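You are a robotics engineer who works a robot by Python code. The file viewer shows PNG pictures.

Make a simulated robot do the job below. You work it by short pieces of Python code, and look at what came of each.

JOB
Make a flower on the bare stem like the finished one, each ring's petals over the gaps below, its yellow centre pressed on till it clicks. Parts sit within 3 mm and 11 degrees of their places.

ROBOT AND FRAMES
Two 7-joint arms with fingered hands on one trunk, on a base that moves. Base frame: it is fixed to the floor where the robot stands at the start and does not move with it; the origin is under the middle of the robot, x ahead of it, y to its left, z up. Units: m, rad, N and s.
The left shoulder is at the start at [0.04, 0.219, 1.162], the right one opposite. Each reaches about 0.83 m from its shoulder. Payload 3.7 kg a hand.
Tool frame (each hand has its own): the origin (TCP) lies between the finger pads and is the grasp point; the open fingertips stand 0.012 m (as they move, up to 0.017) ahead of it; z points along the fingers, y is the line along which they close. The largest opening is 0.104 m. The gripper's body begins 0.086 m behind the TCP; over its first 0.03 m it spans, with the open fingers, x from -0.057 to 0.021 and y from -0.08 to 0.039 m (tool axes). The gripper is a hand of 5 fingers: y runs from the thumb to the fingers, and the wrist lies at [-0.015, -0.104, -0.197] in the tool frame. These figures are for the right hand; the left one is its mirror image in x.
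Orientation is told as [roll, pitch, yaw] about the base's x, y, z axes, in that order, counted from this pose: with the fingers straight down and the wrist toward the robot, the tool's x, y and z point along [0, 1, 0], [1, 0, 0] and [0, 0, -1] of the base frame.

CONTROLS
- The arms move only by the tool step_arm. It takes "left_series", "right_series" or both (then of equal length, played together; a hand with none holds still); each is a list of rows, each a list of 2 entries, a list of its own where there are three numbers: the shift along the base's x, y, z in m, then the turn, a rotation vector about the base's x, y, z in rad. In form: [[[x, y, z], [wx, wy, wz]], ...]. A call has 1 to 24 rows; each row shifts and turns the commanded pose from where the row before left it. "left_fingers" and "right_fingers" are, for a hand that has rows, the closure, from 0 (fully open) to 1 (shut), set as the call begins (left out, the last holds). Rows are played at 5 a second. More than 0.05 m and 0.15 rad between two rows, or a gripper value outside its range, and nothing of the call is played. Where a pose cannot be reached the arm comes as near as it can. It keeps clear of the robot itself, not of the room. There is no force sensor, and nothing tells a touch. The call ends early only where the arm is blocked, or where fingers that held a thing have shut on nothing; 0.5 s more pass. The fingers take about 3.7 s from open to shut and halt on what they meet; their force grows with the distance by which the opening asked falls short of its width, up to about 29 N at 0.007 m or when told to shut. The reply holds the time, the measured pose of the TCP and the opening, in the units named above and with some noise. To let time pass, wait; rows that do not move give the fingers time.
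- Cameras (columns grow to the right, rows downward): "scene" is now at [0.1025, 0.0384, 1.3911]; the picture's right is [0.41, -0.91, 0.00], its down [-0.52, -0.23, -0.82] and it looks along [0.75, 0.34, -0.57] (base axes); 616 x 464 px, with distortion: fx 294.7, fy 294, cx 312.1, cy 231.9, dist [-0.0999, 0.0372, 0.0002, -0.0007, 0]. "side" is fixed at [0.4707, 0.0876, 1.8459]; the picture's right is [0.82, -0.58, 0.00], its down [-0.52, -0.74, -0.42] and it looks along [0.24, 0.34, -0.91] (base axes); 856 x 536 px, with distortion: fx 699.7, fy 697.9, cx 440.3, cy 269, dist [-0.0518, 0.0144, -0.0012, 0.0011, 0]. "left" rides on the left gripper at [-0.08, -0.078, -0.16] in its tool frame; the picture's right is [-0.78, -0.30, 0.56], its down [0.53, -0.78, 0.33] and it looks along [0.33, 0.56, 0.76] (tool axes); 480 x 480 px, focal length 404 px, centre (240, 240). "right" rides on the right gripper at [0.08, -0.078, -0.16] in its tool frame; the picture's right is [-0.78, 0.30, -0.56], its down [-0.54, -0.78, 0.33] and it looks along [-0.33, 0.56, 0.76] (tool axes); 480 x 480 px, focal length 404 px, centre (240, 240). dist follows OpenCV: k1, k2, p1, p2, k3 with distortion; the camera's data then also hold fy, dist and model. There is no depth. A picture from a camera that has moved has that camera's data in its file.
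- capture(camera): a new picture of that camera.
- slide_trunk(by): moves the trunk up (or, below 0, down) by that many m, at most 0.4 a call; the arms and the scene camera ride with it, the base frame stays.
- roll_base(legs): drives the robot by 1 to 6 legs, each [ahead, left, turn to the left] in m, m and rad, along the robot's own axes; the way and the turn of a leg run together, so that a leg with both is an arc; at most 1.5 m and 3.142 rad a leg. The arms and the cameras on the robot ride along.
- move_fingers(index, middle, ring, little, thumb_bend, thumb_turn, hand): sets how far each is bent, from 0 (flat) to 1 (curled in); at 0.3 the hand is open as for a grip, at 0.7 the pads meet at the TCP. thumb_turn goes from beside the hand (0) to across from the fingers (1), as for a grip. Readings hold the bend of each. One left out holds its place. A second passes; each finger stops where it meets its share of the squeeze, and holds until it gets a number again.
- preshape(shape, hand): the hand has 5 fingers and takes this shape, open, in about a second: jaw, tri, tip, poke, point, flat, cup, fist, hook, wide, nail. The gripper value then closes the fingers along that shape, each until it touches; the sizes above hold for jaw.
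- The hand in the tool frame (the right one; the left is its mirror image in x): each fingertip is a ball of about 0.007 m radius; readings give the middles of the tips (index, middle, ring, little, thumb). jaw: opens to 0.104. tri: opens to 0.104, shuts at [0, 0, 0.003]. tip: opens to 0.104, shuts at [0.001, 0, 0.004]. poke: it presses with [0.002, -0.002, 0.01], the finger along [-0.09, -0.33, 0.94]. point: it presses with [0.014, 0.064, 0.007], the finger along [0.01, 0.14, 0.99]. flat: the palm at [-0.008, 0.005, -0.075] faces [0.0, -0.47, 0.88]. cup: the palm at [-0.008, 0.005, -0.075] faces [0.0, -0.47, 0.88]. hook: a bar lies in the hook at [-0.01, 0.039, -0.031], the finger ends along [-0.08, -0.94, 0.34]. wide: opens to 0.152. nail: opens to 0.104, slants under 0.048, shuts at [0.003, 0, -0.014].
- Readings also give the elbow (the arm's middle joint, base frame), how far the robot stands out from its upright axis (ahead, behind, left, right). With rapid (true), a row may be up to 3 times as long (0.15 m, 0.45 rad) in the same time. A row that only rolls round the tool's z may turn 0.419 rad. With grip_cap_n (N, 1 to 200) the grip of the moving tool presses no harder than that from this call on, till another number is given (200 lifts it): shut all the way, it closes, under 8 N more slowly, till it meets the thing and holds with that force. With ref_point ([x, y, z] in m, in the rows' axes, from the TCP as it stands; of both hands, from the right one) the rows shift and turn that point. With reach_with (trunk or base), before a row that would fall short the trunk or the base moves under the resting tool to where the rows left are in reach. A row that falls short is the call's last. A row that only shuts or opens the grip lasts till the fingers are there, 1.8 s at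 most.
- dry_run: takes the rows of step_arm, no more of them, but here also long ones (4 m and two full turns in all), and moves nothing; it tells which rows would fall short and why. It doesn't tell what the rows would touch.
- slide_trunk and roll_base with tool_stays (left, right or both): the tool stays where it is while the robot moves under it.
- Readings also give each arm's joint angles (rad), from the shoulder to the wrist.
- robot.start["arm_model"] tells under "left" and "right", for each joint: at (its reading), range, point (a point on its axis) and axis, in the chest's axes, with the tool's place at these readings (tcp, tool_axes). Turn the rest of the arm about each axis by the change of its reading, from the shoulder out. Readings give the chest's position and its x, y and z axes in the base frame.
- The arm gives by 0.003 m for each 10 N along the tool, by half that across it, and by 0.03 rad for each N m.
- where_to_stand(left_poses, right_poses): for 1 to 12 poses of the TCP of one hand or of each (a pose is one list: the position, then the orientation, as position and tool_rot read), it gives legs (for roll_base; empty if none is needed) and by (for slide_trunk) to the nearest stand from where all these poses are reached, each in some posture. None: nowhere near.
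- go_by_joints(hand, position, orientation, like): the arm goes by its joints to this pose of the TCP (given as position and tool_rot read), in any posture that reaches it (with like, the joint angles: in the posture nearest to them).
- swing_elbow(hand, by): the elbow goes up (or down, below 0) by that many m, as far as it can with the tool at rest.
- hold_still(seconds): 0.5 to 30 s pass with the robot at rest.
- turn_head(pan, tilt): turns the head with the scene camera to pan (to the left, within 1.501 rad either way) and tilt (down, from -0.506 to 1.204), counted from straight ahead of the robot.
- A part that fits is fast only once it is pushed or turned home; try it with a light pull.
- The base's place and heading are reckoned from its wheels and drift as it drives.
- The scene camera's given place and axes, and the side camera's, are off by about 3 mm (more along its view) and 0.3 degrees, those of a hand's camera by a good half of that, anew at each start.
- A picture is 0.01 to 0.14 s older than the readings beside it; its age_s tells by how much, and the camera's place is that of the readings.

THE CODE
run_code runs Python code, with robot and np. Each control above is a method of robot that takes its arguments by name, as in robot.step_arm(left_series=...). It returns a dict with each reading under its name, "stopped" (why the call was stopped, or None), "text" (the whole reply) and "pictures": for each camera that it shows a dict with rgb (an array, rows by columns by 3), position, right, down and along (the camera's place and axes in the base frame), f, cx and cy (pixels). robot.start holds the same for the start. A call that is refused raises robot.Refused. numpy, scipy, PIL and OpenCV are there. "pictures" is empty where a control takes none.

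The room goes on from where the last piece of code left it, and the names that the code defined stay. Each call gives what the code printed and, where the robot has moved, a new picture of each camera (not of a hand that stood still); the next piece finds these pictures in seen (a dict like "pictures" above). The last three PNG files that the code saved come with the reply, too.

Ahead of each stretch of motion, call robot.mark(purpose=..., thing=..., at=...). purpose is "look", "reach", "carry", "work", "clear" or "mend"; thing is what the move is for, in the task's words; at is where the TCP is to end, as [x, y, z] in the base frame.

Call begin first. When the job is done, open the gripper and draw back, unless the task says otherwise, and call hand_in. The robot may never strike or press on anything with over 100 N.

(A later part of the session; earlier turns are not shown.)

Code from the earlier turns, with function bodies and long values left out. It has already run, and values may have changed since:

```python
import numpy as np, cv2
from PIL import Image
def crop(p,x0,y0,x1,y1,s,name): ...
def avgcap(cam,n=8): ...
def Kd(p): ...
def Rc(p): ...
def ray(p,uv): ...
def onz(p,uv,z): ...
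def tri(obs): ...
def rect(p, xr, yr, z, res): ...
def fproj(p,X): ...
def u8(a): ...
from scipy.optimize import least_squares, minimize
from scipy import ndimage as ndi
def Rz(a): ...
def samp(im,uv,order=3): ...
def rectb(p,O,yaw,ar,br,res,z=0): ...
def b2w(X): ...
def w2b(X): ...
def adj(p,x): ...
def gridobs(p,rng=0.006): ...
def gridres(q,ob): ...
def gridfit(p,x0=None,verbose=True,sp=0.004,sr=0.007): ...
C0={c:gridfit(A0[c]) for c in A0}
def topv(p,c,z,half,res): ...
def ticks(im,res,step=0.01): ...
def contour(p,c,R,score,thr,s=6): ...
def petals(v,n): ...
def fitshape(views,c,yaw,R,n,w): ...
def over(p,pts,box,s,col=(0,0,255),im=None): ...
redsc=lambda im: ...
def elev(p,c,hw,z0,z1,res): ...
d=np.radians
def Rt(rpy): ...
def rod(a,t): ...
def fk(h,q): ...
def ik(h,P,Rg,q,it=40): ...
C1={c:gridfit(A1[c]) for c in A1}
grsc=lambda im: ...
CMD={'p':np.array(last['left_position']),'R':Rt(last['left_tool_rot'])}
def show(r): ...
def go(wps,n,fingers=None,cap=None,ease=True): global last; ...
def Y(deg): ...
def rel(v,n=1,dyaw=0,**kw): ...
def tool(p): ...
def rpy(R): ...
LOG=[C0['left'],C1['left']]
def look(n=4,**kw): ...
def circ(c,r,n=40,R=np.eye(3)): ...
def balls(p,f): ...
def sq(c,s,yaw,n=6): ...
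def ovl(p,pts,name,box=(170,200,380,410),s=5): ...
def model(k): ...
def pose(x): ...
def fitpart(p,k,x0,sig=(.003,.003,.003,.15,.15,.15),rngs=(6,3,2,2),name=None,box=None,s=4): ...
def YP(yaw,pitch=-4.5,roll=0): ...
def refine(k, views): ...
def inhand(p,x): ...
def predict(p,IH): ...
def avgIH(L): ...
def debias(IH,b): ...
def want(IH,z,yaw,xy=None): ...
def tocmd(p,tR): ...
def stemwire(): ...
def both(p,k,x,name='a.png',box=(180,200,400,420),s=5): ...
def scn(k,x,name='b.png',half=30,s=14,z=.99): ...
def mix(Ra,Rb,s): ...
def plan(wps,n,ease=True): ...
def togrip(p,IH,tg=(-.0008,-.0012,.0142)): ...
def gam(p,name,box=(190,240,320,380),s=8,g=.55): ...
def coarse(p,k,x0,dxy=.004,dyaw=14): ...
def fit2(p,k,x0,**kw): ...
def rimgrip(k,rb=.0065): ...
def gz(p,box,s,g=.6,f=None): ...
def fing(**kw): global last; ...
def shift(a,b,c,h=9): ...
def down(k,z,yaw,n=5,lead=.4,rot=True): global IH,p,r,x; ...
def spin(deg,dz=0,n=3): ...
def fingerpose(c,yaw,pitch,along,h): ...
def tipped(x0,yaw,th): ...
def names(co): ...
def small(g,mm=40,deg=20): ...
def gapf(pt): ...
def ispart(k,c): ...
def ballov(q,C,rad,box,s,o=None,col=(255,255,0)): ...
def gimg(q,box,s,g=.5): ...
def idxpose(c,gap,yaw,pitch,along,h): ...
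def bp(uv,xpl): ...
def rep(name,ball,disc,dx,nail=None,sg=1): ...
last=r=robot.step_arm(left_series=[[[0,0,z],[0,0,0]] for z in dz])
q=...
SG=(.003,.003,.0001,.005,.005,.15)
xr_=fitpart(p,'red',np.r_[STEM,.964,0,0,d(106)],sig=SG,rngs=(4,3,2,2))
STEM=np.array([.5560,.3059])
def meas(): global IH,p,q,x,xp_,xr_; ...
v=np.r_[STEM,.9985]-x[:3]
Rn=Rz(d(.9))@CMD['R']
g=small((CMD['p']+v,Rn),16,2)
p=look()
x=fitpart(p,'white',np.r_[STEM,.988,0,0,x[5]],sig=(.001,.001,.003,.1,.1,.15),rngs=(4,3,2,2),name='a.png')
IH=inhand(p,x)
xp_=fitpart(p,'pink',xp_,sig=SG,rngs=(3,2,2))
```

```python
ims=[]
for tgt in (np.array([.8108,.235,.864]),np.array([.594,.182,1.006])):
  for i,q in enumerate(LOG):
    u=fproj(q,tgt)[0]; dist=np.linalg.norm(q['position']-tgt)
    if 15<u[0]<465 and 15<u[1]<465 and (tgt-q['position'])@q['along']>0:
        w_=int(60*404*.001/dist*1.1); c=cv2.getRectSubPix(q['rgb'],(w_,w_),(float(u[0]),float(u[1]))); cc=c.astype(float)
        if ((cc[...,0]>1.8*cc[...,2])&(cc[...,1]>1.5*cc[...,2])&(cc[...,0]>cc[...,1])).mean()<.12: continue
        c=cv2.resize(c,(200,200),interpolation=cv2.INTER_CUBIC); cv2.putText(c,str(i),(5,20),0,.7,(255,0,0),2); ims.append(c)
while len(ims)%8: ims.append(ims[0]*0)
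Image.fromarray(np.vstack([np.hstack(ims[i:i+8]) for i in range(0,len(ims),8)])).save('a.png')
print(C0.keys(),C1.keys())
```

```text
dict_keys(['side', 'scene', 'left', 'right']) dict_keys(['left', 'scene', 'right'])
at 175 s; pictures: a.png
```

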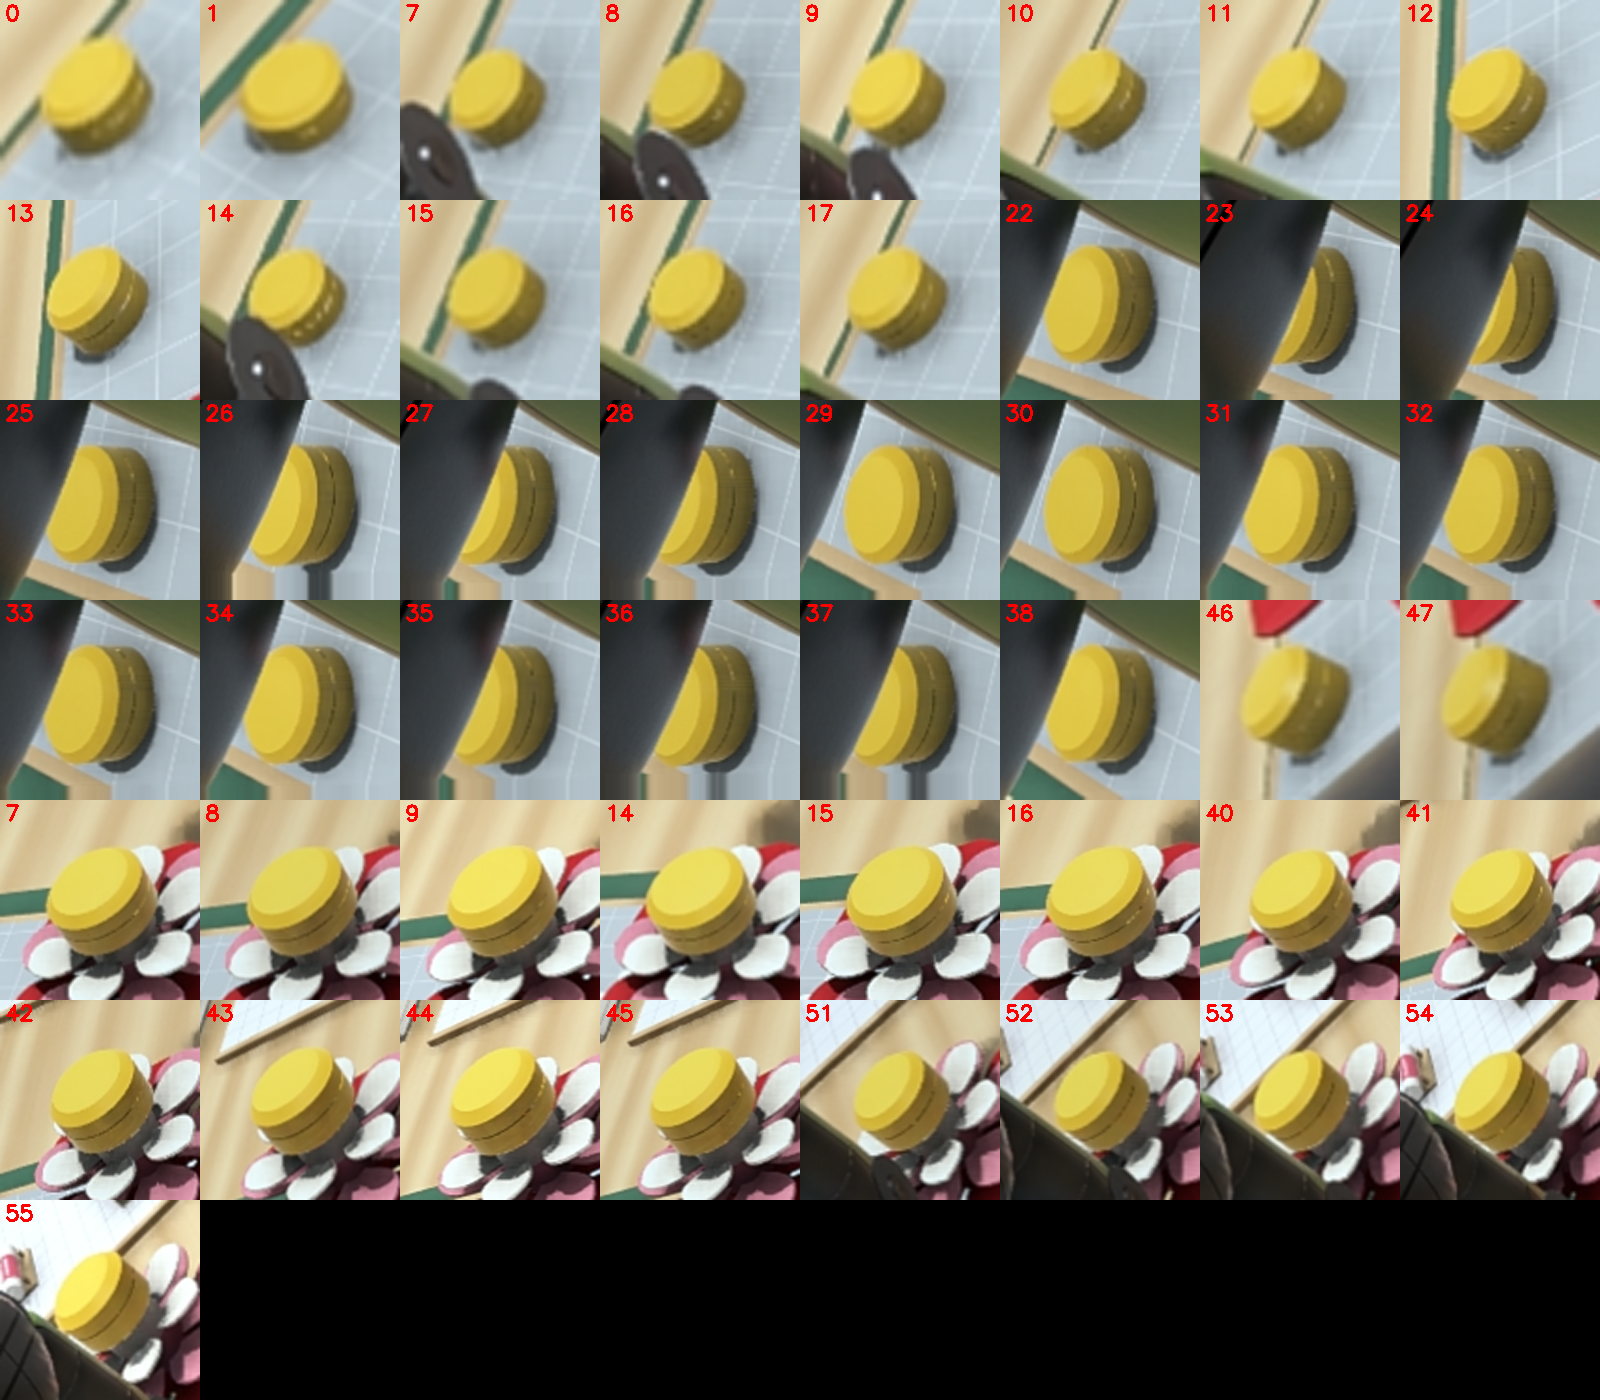

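```python
YS=np.array([.015,.0135,.0125,.016])  # R, wall height, top radius, total height
def isyel(c):
    R_,G_,B_=c[...,0],c[...,1],c[...,2]; return (R_>1.7*B_)&(G_>1.5*B_)&(R_>.98*G_)&(G_>.65*R_)&(R_>18)
def ymodel(ys,xx,cam,sel=None,n=72):
    R_,t_=pose(xx); c=R_.T@(cam-t_); th=np.linspace(0,2*np.pi,n,endpoint=False); e=np.c_[np.cos(th),np.sin(th),0*th]; tn=np.c_[-np.sin(th),np.cos(th),0*th]
    P=[e*ys[0],e*ys[0]+[0,0,ys[1]],e*ys[2]+[0,0,ys[3]]]
    wall=((c-P[0])*e).sum(1)>0; nc=e*(ys[3]-ys[1])+[0,0,ys[0]-ys[2]]; nc/=np.linalg.norm(nc,axis=1)[:,None]; ch=((c-P[1])*nc).sum(1)/np.linalg.norm(c)
    a0=np.arctan2(c[1],c[0]); da=np.arccos(ys[0]/np.linalg.norm(c[:2])); zz=np.linspace(.15,.85,8)*ys[1]
    S=[np.c_[np.full(8,ys[0]*np.cos(a0+s_*da)),np.full(8,ys[0]*np.sin(a0+s_*da)),zz] for s_ in (1,-1)]
    Pa_=np.vstack(P+S); Ta=np.vstack([tn,tn,tn,np.tile([0,0,1.],(16,1))])
    vis=np.r_[wall,wall|(ch>0),(ch<0)|(ch>.6),np.ones(16,bool)]; sil=np.r_[wall,~wall,ch<0,np.ones(16,bool)]
    if sel is not None: vis=sel
    return Pa_[vis]@R_.T+t_,Ta[vis]@R_.T,sil[vis],vis
def yobs(q,ys,xx,rg):
    W,Tn,sil,vis=ymodel(ys,xx,q['position']); im=q.get('rgbf',q['rgb']).astype(float)
    uv=fproj(q,W); tn=fproj(q,W+1e-4*Tn)-uv; tn/=np.linalg.norm(tn,axis=1)[:,None]; nn=np.c_[tn[:,1],-tn[:,0]]
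    ss=np.arange(-rg-2,rg+2.01,.25); U=uv[:,None]+ss[None,:,None]*nn[:,None]
    c=np.stack([samp(im[...,j],U,3) for j in range(3)],-1); g=np.linalg.norm(ndi.gaussian_filter1d(c,2,axis=1,order=1),axis=2)*4
    gw=g*np.exp(-.5*(ss/rg)**2); gw[:,:8]=0; gw[:,-8:]=0; j=gw.argmax(1); I=np.arange(len(j))
    for _ in range(3): j=np.clip(j+(g[I,j+1]>g[I,j]).astype(int)-(g[I,j-1]>g[I,j]).astype(int),7,len(ss)-8)
    den=g[I,j-1]-2*g[I,j]+g[I,j+1]; o=ss[j]+.25*np.clip(.5*(g[I,j-1]-g[I,j+1])/np.minimum(den,-1e-6),-1,1)
    a=isyel(c[I,j-7]); b=isyel(c[I,j+7]); ok=(g[I,j]>3.5)&np.where(sil,a^b,a&b)&(uv.min(1)>4)&(uv[:,0]<im.shape[1]-4)&(uv[:,1]<im.shape[0]-4)
    return q,vis,ok,uv+o[:,None]*nn,nn
def yfit(views,x0,sig=(.003,.003,.003,.1,.1),shape=False,rngs=(4,2,1.5)):
    global YS
    v=np.r_[x0[:5],YS]; v0=v.copy(); sg=np.r_[sig,np.full(4,.002 if shape else 1e-6)]
    for rg in rngs:
        O=[yobs(q,v[5:],np.r_[v[:5],0],rg) for q in views]
        def res(v): return np.concatenate([((fproj(q,ymodel(v[5:],np.r_[v[:5],0],q['position'],vis)[0])-E)*nn).sum(1)[ok]/.5 for q,vis,ok,E,nn in O]+[np.tile((v-v0)/sg,100)/5])
        so=least_squares(res,v,loss='cauchy',x_scale=np.minimum(sg,[.001]*3+[.02]*2+[.001]*4),max_nfev=25); v=so.x
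    n=sum(o[2].sum() for o in O); print('yellow',v[:3].round(5),'tilt',np.degrees(v[3:5]).round(1),'shape',(v[5:]*1000).round(2),'n',n,'med',round(np.median(np.abs(so.fun[:n]))*.5,2))
    if shape: YS=v[5:]
    return np.r_[v[:5],0]
def yov(q,xx,half=45,s=6,g=.7):
    u=np.clip(fproj(q,xx[:3]+[0,0,.008])[0].astype(int),half,np.array(q['rgb'].shape[1::-1])-half); bx=(u[0]-half,u[1]-half,u[0]+half,u[1]+half)
    return over(q,ymodel(YS,xx,q['position'])[0],bx,s,(255,0,0),gimg(q,bx,s,g))
VS=[LOG[i] for i in (7,9,15,40,42,44,52,53,55)]; VB=[LOG[i] for i in (0,1,10,12,13,17,22,29,30,46)]
xS=np.r_[.594,.182,.998,0,0,0]; xY=np.r_[.8108,.235,.856,0,0,0]
xY=yfit(VB,xY,sig=(.003,.003,1e-5,1e-4,1e-4),shape=True)
xS=yfit(VS,xS,sig=(.003,.003,.003,1e-4,1e-4),shape=True)
xY=yfit(VB,xY,sig=(.003,.003,.003,1e-4,1e-4))
Image.fromarray(np.hstack([yov(LOG[9],xS),yov(LOG[55],xS),yov(LOG[29],xY)])).save('a.png')
for i in (9,42,53,55):
    for k_,z_,yw in (('red',.963,107),('pink',.975,17),('white',.986,107)):
        fitpart(LOG[i],k_,np.r_[xS[:2],z_,0,0,d(yw)],sig=(.0001,.0001,.003,.005,.005,.1),rngs=(4,3,2,2))
```

```text
yellow [0.812  0.2351 0.856 ] tilt [ 0. -0.] shape [14.68 13.34 11.92 16.62] n 1323 med 0.2
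yellow [0.5944 0.1816 0.9974] tilt [-0. -0.] shape [14.85 13.22 11.96 16.38] n 1163 med 0.15
yellow [0.8118 0.2354 0.8565] tilt [ 0. -0.] shape [14.85 13.22 11.96 16.38] n 1310 med 0.16
red pos [0.5943 0.1817 0.9627] tilt [-0.2 -0.3] yaw 106.8 n 195 med px 0.3
pink pos [0.5943 0.1816 0.9744] tilt [-0.1 -0.2] yaw 16.6 n 241 med px 0.3
white pos [0.5943 0.1817 0.9845] tilt [-0.1 -0.2] yaw 106.7 n 277 med px 0.2
red pos [0.5944 0.1817 0.9629] tilt [-0.2 -0.1] yaw 106.8 n 192 med px 0.23
pink pos [0.5943 0.1817 0.9745] tilt [-0.1 -0.2] yaw 16.7 n 276 med px 0.31
white pos [0.5944 0.1817 0.9847] tilt [-0.2 -0.2] yaw 106.8 n 318 med px 0.24
red pos [0.5943 0.1816 0.9627] tilt [-0.2 -0. ] yaw 106.9 n 158 med px 0.38
pink pos [0.5943 0.1816 0.9742] tilt [-0.2  0.1] yaw 16.9 n 164 med px 0.38
white pos [0.5943 0.1816 0.9846] tilt [-0.2 -0.1] yaw 106.6 n 239 med px 0.26
red pos [0.5943 0.1816 0.9627] tilt [-0.2 -0.1] yaw 106.6 n 159 med px 0.42
pink pos [0.5943 0.1816 0.9741] tilt [-0.1  0.1] yaw 16.9 n 167 med px 0.45
white pos [0.5943 0.1816 0.9845] tilt [-0.3 -0.1] yaw 106.9 n 227 med px 0.26
at 175 s; pictures: a.png
```

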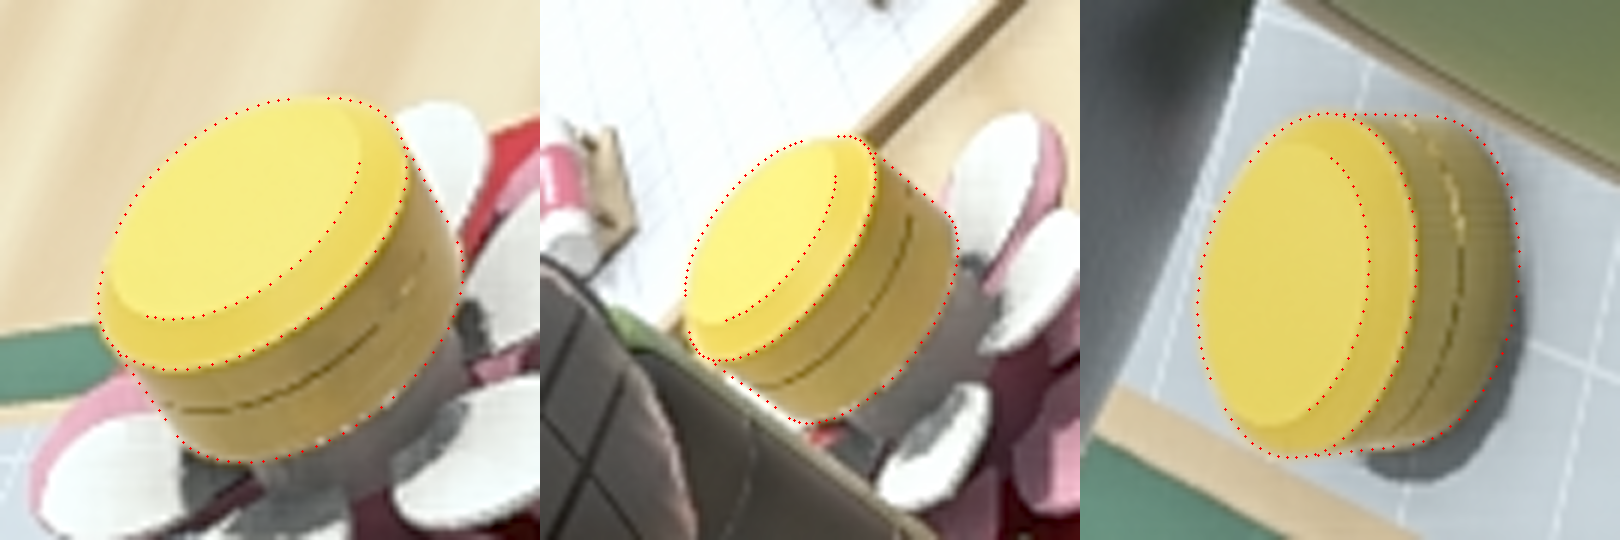

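```python
ZS={'red':.9627,'pink':.9743,'white':.9846}
for k_,yw in (('red',105.5),('pink',18.4),('white',105.4)): fitpart(p,k_,np.r_[STEM,ZS[k_],0,0,d(yw)],sig=SG,rngs=(4,3,2,2))
Ra=CMD['R']; Pa=CMD['p']; RY=YP(-58,-2); OFF=np.array([.0026,-.001,-.0017])
tY=np.r_[xY[:2],.868]-RY@np.array([-.001,-.001,0])-OFF
wps=[(Pa+[0,0,.02],Ra),(Pa+[.012,0,.042],mix(Ra,RY,.05)),(np.array([.69,.295,1.02]),mix(Ra,RY,.55)),(np.array([.785,.25,.965]),mix(Ra,RY,.92)),(tY+[0,0,.06],RY)]
t_=robot.dry_run(left_series=plan(wps+[(tY,RY)],18)[0])['text']; print(t_)
if t_.startswith('every row'):
    robot.mark(purpose="reach",thing="yellow centre",at=tY.tolist())
    r=go(wps,16); print(last['left_elbow'])
    last=robot.preshape(shape='tri',hand='left'); show(last)
    r=go([(tY+[0,0,.026],RY)],9,fingers=0.62)
    p=look(); x=yfit([p],xY,sig=(.003,.003,.0002,.005,.005)); t_,R_=tool(p); print('in tool',(R_.T@(x[:3]-t_)*1000).round(1))
    Image.fromarray(yov(p,x,70,6,.6)).save('a.png')
```

```text
red pos [0.556  0.3052 0.9627] tilt [-0.2  0. ] yaw 105.5 n 98 med px 0.29
pink pos [0.5563 0.3054 0.9743] tilt [-0.2  0. ] yaw 18.5 n 149 med px 0.41
white pos [0.5563 0.3054 0.9846] tilt [-0.2 -0.1] yaw 105.7 n 238 med px 0.35
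every row is in reach
left fingertips at the last pose, as now bent (base frame): [[0.826, 0.21, 0.885], [0.815, 0.246, 0.917], [0.827, 0.257, 0.925], [0.836, 0.264, 0.932], [0.792, 0.263, 0.883]]
t 178.1 stop None pos [0.811, 0.237, 0.9297] err mm [ 0.5  1.  -0. ] rot [  0.29  -1.72 -58.16] open 0.0479
   tips [[-1.1, 31.0, -14.2], [9.5, -4.4, -46.8], [-1.0, -31.1, -14.4]] bend [0.6, 0.93, 0.95, 0.96, 0.39, 1.0] q [1.71, 0.69, -1.98, 1.12, 2.33, -0.83, -0.89] chest [0.1961, 0.0208, 1.1598]
[0.4884, 0.4251, 1.1906]
t 179.0 stop None pos [0.8107, 0.2371, 0.9298] err mm [0.2 1.1 0.1] rot [  0.29  -1.72 -58.16] open 0.0948
   tips [[-8.2, 54.8, 4.0], [8.9, 56.0, 3.9], [-1.1, -58.2, 1.8]] bend [0.32, 0.33, 0.95, 0.96, 0.36, 0.98] q [1.71, 0.69, -1.98, 1.12, 2.33, -0.83, -0.89] chest [0.196, 0.0209, 1.1598]
t 181.2 stop None pos [0.8099, 0.2356, 0.8957] err mm [-0.6 -0.4 -0. ] rot [  0.29  -1.72 -58.16] open 0.0383
   tips [[-7.4, 25.5, 4.1], [8.7, 26.9, 4.3], [-0.3, -28.0, 3.2]] bend [0.55, 0.55, 0.95, 0.96, 0.56, 1.0] q [1.65, 0.67, -1.99, 1.1, 2.36, -0.78, -0.94] chest [0.1967, 0.0218, 1.1599]
n 68 mad mm 0.006 dx mm [ 2.6947 -0.2302 -2.8963] deg [ 0.1463 -0.1003  0.1111] sd [0.41 0.5  0.3 ]
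read tcp [0.8103 0.2362 0.8959] [  0.15  -1.79 -58.03] seen tcp [0.8133 0.2365 0.8931] [  0.31  -1.72 -57.93] diff [ 3.   0.4 -2.8] cmd [0.8105 0.236  0.8957]
yellow [0.8118 0.2353 0.8566] tilt [-0.  -0.2] shape [14.85 13.22 11.96 16.38] n 120 med 0.2
in tool [-2.2 -0.9 36.5]
at 181 s; pictures: scene, left, side, a.png
```

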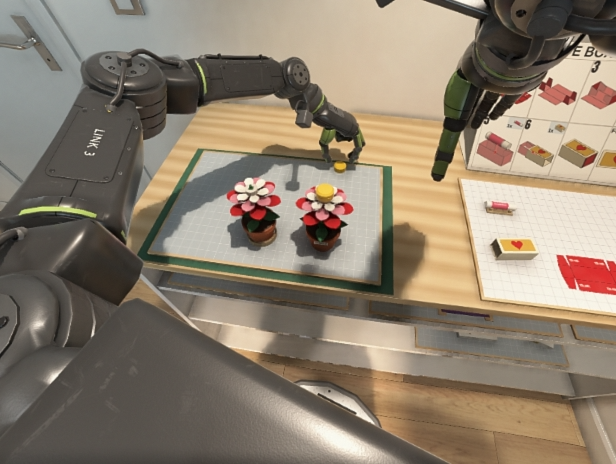

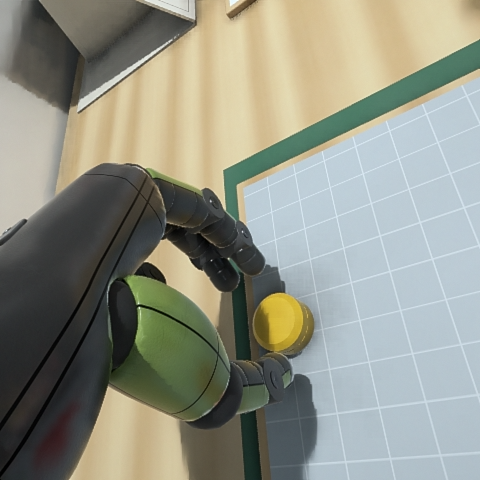

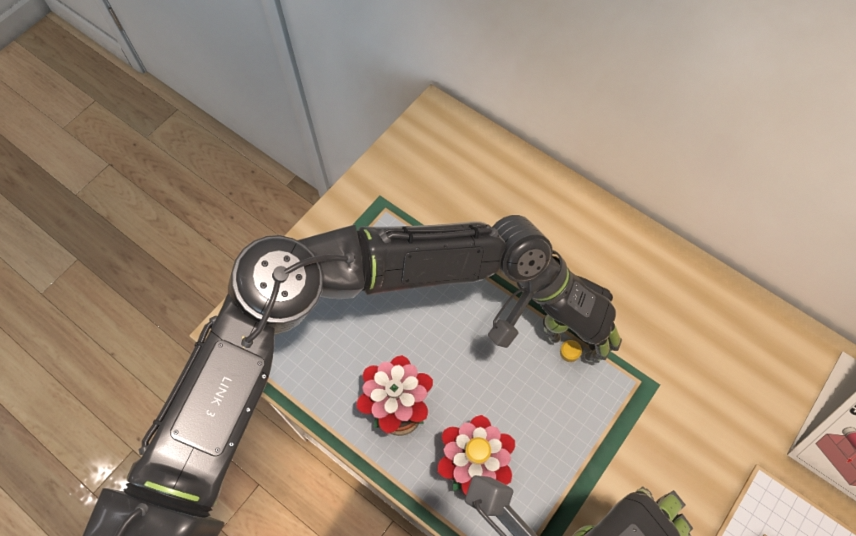

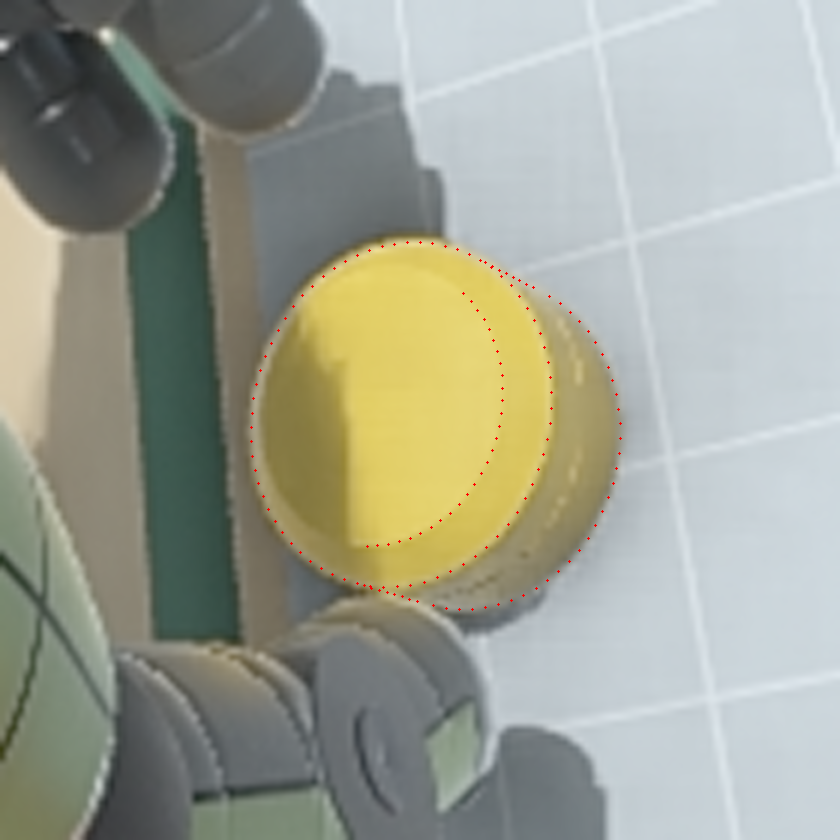

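```python
v=(x[:3]-t_)-R_@np.array([-.0013,-.0008,.0118]); g=small((CMD['p']+v,CMD['R']),30,1)
r=go([(CMD['p']+v*[1,1,.4],CMD['R']),g],5)
p=look(); x=yfit([p],x,sig=(.003,.003,.0001,.005,.005)); t_,R_=tool(p); it=R_.T@(x[:3]-t_)*1000; print('in tool',it.round(1))
if abs(it[0]+1.3)<1.2 and abs(it[1]+.8)<1.5 and 10.5<it[2]<13.3:
    r=rel([0,0,0],1,fingers=1.0,cap=12)
    p=look(); x=yfit([p],x,sig=(.003,.003,.0001,.05,.05)); IH=inhand(p,x)
Image.fromarray(yov(p,x,70,6,.6)).save('a.png')
```

```text
move mm [ -0.3  -0.9 -24.7] deg 0.0
t 182.8 stop None pos [0.812, 0.2356, 0.871] err mm [ 1.7  0.5 -0. ] rot [  0.29  -1.72 -58.16] open 0.0383
   tips [[-7.4, 25.5, 4.1], [8.7, 26.9, 4.3], [-0.3, -28.0, 3.2]] bend [0.55, 0.55, 0.95, 0.96, 0.55, 1.0] q [1.59, 0.66, -1.97, 1.07, 2.35, -0.75, -0.97] chest [0.1965, 0.0217, 1.16]
n 65 mad mm 0.007 dx mm [ 2.1882  0.0211 -2.3894] deg [ 0.1749 -0.1009  0.2151] sd [0.33 0.42 0.29]
read tcp [0.8111 0.235  0.8712] [  0.12  -1.76 -58.12] seen tcp [0.8137 0.2359 0.869 ] [  0.3   -1.66 -57.91] diff [ 2.6  0.9 -2.3] cmd [0.8103 0.2351 0.871 ]
yellow [0.8118 0.2353 0.8567] tilt [-0.1 -0.4] shape [14.85 13.22 11.96 16.38] n 107 med 0.25
in tool [-2.  -0.8 12.3]
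t 184.3 stop None pos [0.8115, 0.2355, 0.8707] err mm [ 1.2  0.4 -0.3] rot [  0.23  -1.83 -58.16] open 0.0228
   tips [[-9.4, 18.8, 3.8], [7.5, 17.9, 3.6], [-0.3, -19.3, 2.4]] bend [0.61, 0.62, 0.99, 1.0, 0.61, 1.0] q [1.59, 0.66, -1.97, 1.08, 2.35, -0.75, -0.96] chest [0.1967, 0.0217, 1.1599]
n 66 mad mm 0.005 dx mm [ 2.0702 -0.0663 -2.4172] deg [ 0.1884 -0.0944  0.2087] sd [0.34 0.4  0.29]
read tcp [0.8107 0.235  0.8709] [  0.12  -1.82 -58.12] seen tcp [0.8132 0.2358 0.8686] [  0.3   -1.71 -57.92] diff [ 2.4  0.9 -2.3] cmd [0.8103 0.2351 0.871 ]
yellow [0.8122 0.2347 0.8567] tilt [-0.4 -1.2] shape [14.85 13.22 11.96 16.38] n 103 med 0.14
part in tool mm [-1.5  0.1 11.9] axis [-0.009  0.013 -1.   ] tips in part [[3.3, -19.9, 8.5], [17.1, -10.2, 8.5], [-9.3, 17.2, 9.3]]
at 184 s; pictures: scene, left, side, a.png
```

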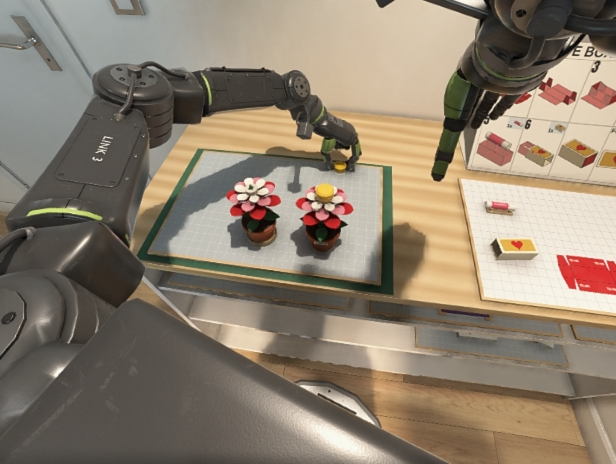

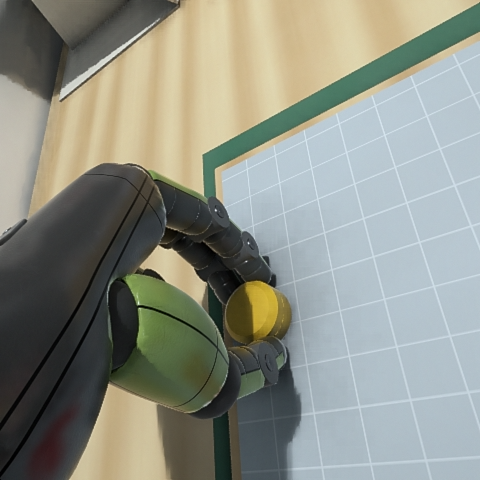

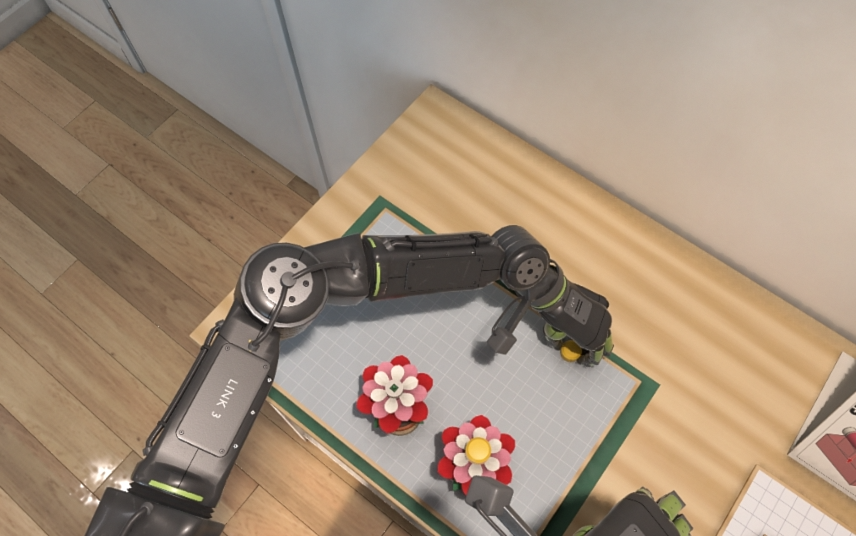

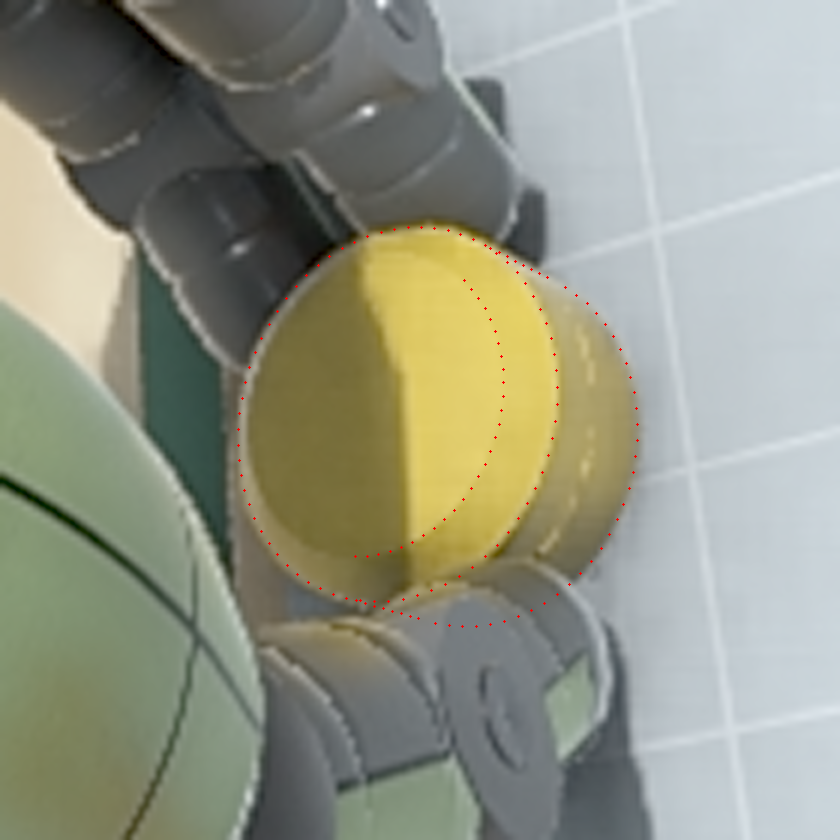

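```python
STEM=np.array([.5562,.3053]); IHy=(IH[0].copy(),IH[1].copy())
robot.mark(purpose="carry",thing="yellow centre",at=[.555,.306,1.012])
r=rel([-.002,.001,.022],4)
p=look(); x=yfit([p],predict(p,IHy),sig=(.003,.003,.0001,.05,.05)); IH=inhand(p,x); print('slip',((IH[0]-IHy[0])*1000).round(2))
if np.linalg.norm(IH[0]-IHy[0])<.0012 and last['left_opening']>.02:
    Rn=YP(-72,-1.5,.3); g=tocmd(p,(np.r_[STEM,1.016]-Rn@IH[0],Rn)); print(g[0],rpy(g[1]))
    Ra=CMD['R']; Pa=CMD['p']
    wps=[(np.array([.785,.25,.955]),mix(Ra,g[1],.1)),(np.array([.70,.29,1.03]),mix(Ra,g[1],.45)),(np.array([.61,.306,1.05]),mix(Ra,g[1],.85)),(g[0]+[.007,0,.012],g[1]),g]
    t_=robot.dry_run(left_series=plan(wps,18)[0])['text']; print(t_)
    if t_.startswith('every row'):
        r=go(wps,17); print(last['left_elbow'])
        p=look(); x=yfit([p],predict(p,IH),sig=(.003,.003,.0001,.05,.05)); IH=inhand(p,x)
        RG={k_:fitpart(p,k_,np.r_[STEM,ZS[k_],0,0,d(yw)],sig=SG,rngs=(4,3,2,2)) for k_,yw in (('red',105.5),('pink',18.4),('white',105.6))}
bx=(190,240,410,450); o=gimg(p,bx,5,.6); o=over(p,ymodel(YS,x,p['position'])[0],bx,5,(255,0,0),o); o=over(p,stemwire(),bx,5,(255,0,255),o); Image.fromarray(o).save('a.png')
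```

```text
t 185.6 stop None pos [0.8076, 0.2354, 0.8923] err mm [-0.7 -0.7 -0.7] rot [  0.    -1.66 -58.1 ] open 0.0227
   tips [[-9.4, 18.8, 3.8], [9.2, 17.5, 4.5], [-0.3, -19.3, 2.4]] bend [0.61, 0.62, 1.0, 1.0, 0.61, 1.0] q [1.66, 0.68, -2.0, 1.12, 2.35, -0.76, -0.93] chest [0.1968, 0.0218, 1.1596]
n 73 mad mm 0.006 dx mm [ 2.9275  1.1127 -2.9242] deg [ 0.1933 -0.0724  0.0439] sd [0.39 0.45 0.28]
read tcp [0.8073 0.2347 0.8937] [  0.11  -1.75 -57.97] seen tcp [0.8104 0.2365 0.8908] [  0.28  -1.62 -57.93] diff [ 3.1  1.7 -2.9] cmd [0.8083 0.2361 0.893 ]
yellow [0.8094 0.2355 0.8789] tilt [-0.1 -1. ] shape [14.85 13.22 11.96 16.38] n 109 med 0.21
part in tool mm [-1.5 -0.1 11.9] axis [-0.008  0.017 -1.   ] tips in part [[3.3, -20.0, 8.5], [18.3, -9.1, 7.6], [-9.3, 17.1, 9.2]]
slip [ 0.04 -0.14 -0.01]
[0.5553 0.3056 1.0301] [  0.02  -1.88 -72.07]
every row is in reach
left fingertips at the last pose, as now bent (base frame): [[0.553, 0.285, 1.027], [0.569, 0.291, 1.027], [0.577, 0.319, 1.096], [0.588, 0.325, 1.1], [0.549, 0.324, 1.027]]
t 189.5 stop None pos [0.555, 0.3059, 1.031] err mm [-0.3  0.3  0.9] rot [ -0.11  -1.66 -71.96] open 0.0227
   tips [[-9.4, 18.8, 3.8], [9.2, 17.5, 4.5], [-0.3, -19.3, 2.4]] bend [0.61, 0.62, 1.0, 1.0, 0.61, 1.0] q [2.16, 1.47, -1.96, 2.04, 2.14, -1.2, -0.74] chest [0.1941, 0.0225, 1.1613]
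[0.2817, 0.5526, 1.181]
n 88 mad mm 0.018 dx mm [ 2.2886 -0.8368 -2.1396] deg [ 0.0454 -0.0847  0.0899] sd [0.2  0.24 0.2 ]
read tcp [0.5548 0.3068 1.031 ] [ -0.06  -1.63 -71.82] seen tcp [0.5574 0.3063 1.029 ] [  0.03  -1.61 -71.73] diff [ 2.6 -0.6 -2. ] cmd [0.5553 0.3056 1.0301]
yellow [0.5561 0.3057 1.017 ] tilt [-0.2 -0.8] shape [14.85 13.22 11.96 16.38] n 109 med 0.13
part in tool mm [-1.3 -0.2 11.9] axis [-0.011  0.02  -1.   ] tips in part [[-1.7, -20.4, 8.6], [15.6, -13.3, 7.7], [-5.0, 18.7, 9.1]]
red pos [0.556  0.3049 0.9627] tilt [-0.1 -0. ] yaw 105.6 n 124 med px 0.35
pink pos [0.5563 0.305  0.9743] tilt [-0.1 -0. ] yaw 18.4 n 179 med px 0.35
white pos [0.5561 0.3048 0.9846] tilt [-0.1 -0. ] yaw 105.5 n 288 med px 0.24
at 190 s; pictures: scene, left, side, a.png
```

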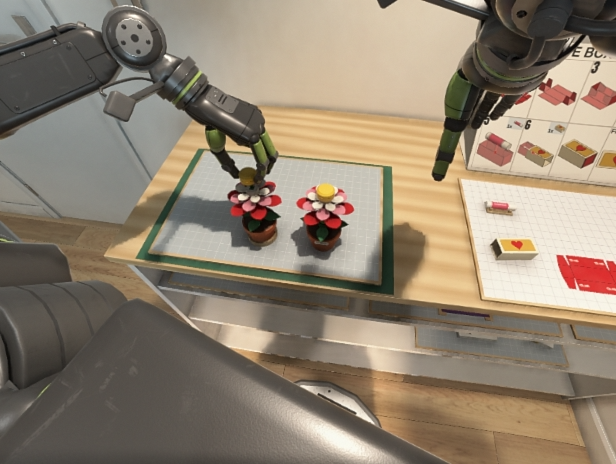

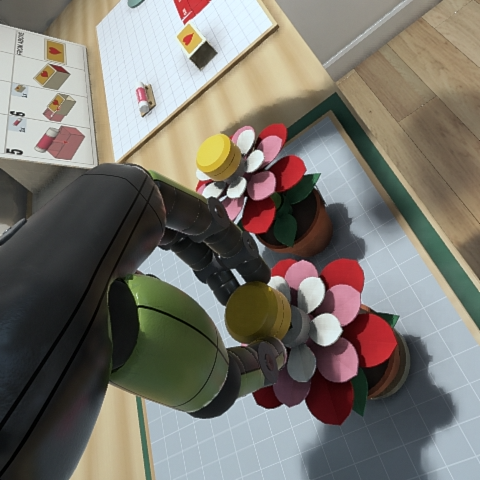

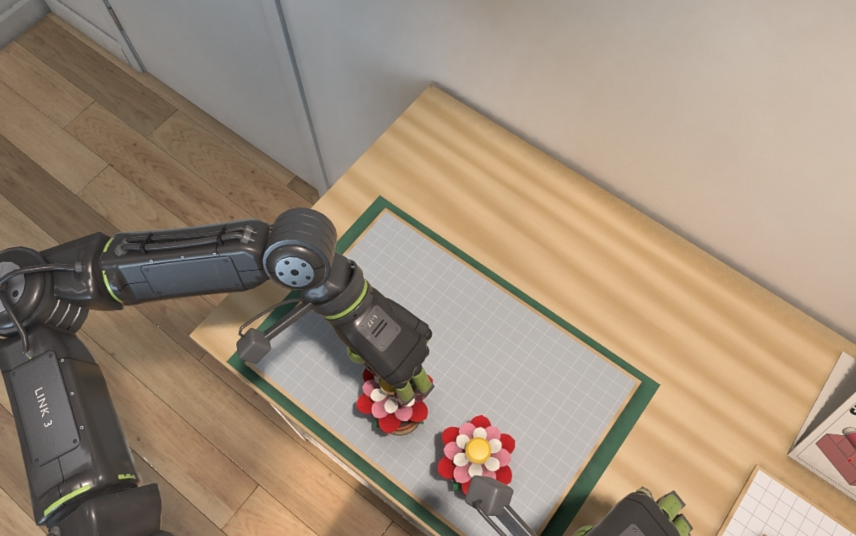

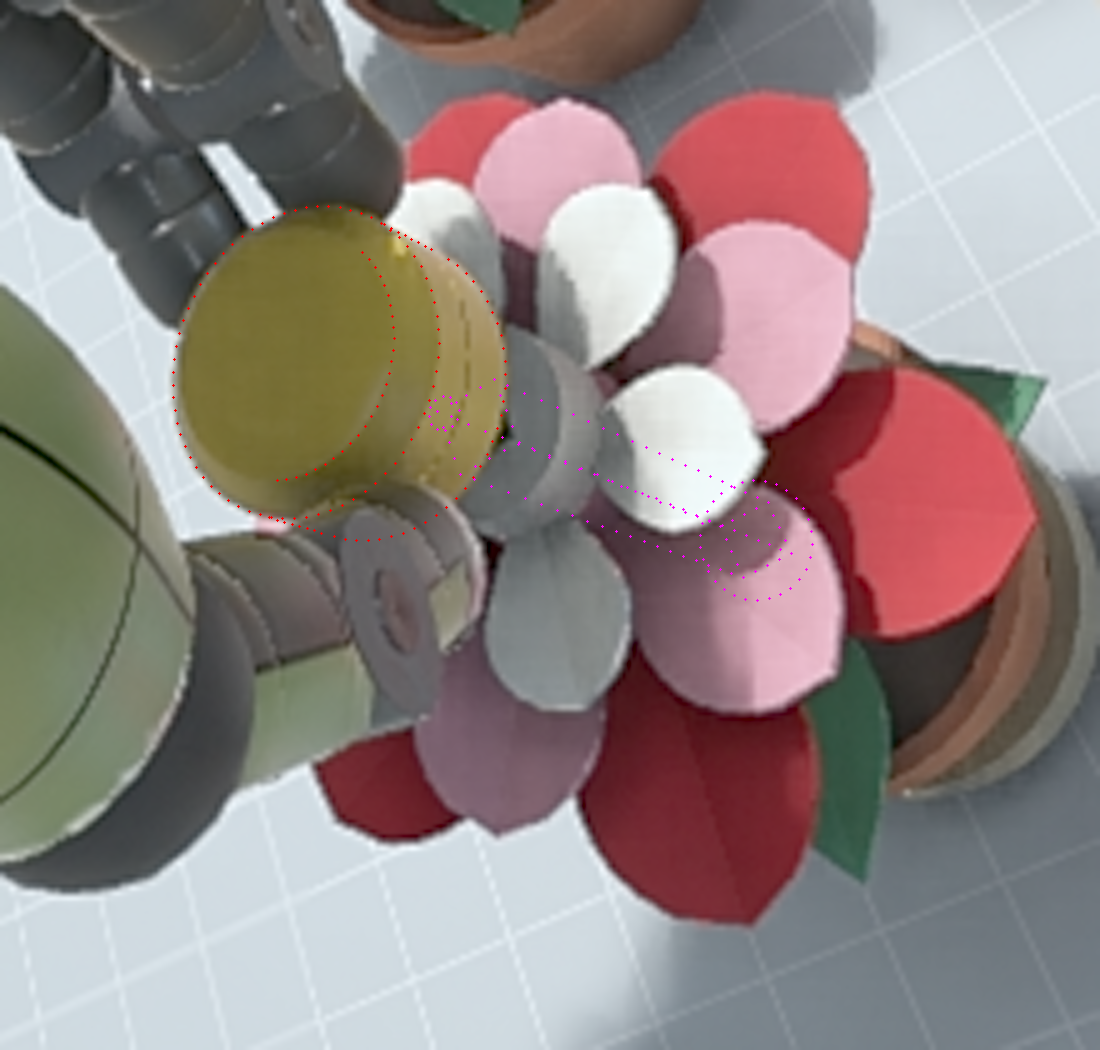

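```python
STEM=np.array([.5561,.3050])
def ymeas(free=False):
    global p,x,IH,RG,q
    p=look(); x=yfit([p],predict(p,IH),sig=(.003,.003,.0001,.05,.05)); IH=inhand(p,x)
    print('free depth:'); yfit([p],x,sig=(.003,.003,.003,.05,.05),rngs=(2,1.5))
    RG={k_:fitpart(p,k_,np.r_[RG[k_][:2],ZS[k_],0,0,RG[k_][5]],sig=SG,rngs=(3,2,2)) for k_ in RG}
    c=np.mean([v[:2] for v in RG.values()],0); print('offset mm',((x[:2]-c)*1000).round(2))
    print('on axis:'); yfit([p],np.r_[c,x[2:]],sig=(.0001,.0001,.003,.05,.05),rngs=(4,2,1.5))
    print('sample:'); yfit([p],xS,sig=(.0001,.0001,.003,.005,.005),rngs=(3,2,1.5))
    bx=(190,240,410,450); o=gimg(p,bx,4,.6); o=over(p,ymodel(YS,x,p['position'])[0],bx,4,(255,0,0),o)
    q=gridfit(adj(avgcap('scene',8),C1['scene']['x']),verbose=False); u=fproj(q,np.r_[STEM,.998])[0].astype(int); bx=(u[0]-30,u[1]-30,u[0]+30,u[1]+30); o2=gimg(q,bx,14,.6)
    o2=over(q,ymodel(YS,x,q['position'])[0],bx,14,(255,0,0),o2); R_,t_=pose(RG['white']); o2=over(q,model('white')[0]@R_.T+t_,bx,14,(0,255,255),o2)
    Image.fromarray(np.hstack([o,o2])).save('a.png')
v=np.r_[STEM,1.0055]-x[:3]; g=small((CMD['p']+v,CMD['R']),14,1)
r=go([(CMD['p']+v*[1,1,.5],CMD['R']),g],4)
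ymeas()
print('scene fits'); a_=yfit([q],x,sig=(.003,.003,.0001,.005,.005),rngs=(2,1.5,1)); 
for k_ in RG: fitpart(q,k_,RG[k_],sig=SG,rngs=(2,1.5,1.5))
```

```text
move mm [ -0.   -0.7 -11.5] deg 0.0
t 190.6 stop None pos [0.5555, 0.3049, 1.0184] err mm [ 0.2  0.  -0.2] rot [ -0.11  -1.66 -71.96] open 0.0239
   tips [[-7.6, 18.0, 3.8], [9.2, 17.5, 4.5], [1.1, -18.5, 2.7]] bend [0.62, 0.62, 1.0, 1.0, 0.61, 1.0] q [2.13, 1.48, -1.97, 2.05, 2.13, -1.17, -0.75] chest [0.1942, 0.0225, 1.1613]
n 83 mad mm 0.016 dx mm [ 3.3054 -1.7777 -1.9838] deg [ 0.2134 -0.1783  0.1031] sd [0.2  0.24 0.21]
read tcp [0.5538 0.3061 1.0191] [ -0.22  -1.76 -71.85] seen tcp [0.5577 0.3051 1.0172] [  0.01  -1.61 -71.75] diff [ 3.9 -1.  -1.9] cmd [0.5553 0.3049 1.0186]
yellow [0.5569 0.3048 1.0053] tilt [-0.7 -0.1] shape [14.85 13.22 11.96 16.38] n 105 med 0.18
part in tool mm [-0.8 -0.3 11.9] axis [ 0.003  0.016 -1.   ] tips in part [[-0.8, -19.4, 8.4], [15.0, -13.7, 7.7], [-3.9, 18.0, 8.9]]
free depth:
yellow [0.5564 0.3051 1.0062] tilt [-0.6  0.2] shape [14.85 13.22 11.96 16.38] n 104 med 0.18
red pos [0.5559 0.3049 0.9627] tilt [-0.1 -0. ] yaw 105.5 n 116 med px 0.37
pink pos [0.5562 0.3049 0.9743] tilt [-0.1 -0.1] yaw 18.4 n 180 med px 0.35
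white pos [0.5561 0.3048 0.9846] tilt [-0.  0.] yaw 105.8 n 241 med px 0.26
offset mm [ 0.87 -0.1 ]
on axis:
yellow [0.5561 0.3049 1.0064] tilt [-1.4  0.7] shape [14.85 13.22 11.96 16.38] n 105 med 0.19
sample:
yellow [0.5944 0.1817 0.9974] tilt [-0.  0.] shape [14.85 13.22 11.96 16.38] n 134 med 0.1
scene fits
yellow [0.5565 0.305  1.0053] tilt [-0.7 -0.1] shape [14.85 13.22 11.96 16.38] n 107 med 0.14
red pos [0.5553 0.3041 0.9627] tilt [-0.1 -0.1] yaw 105.6 n 234 med px 0.2
pink pos [0.5559 0.3049 0.9743] tilt [-0.1 -0.1] yaw 17.2 n 9 med px 0.02
white pos [0.5553 0.3036 0.9846] tilt [0. 0.] yaw 106.1 n 234 med px 0.17
at 191 s; pictures: scene, left, side, a.png
```

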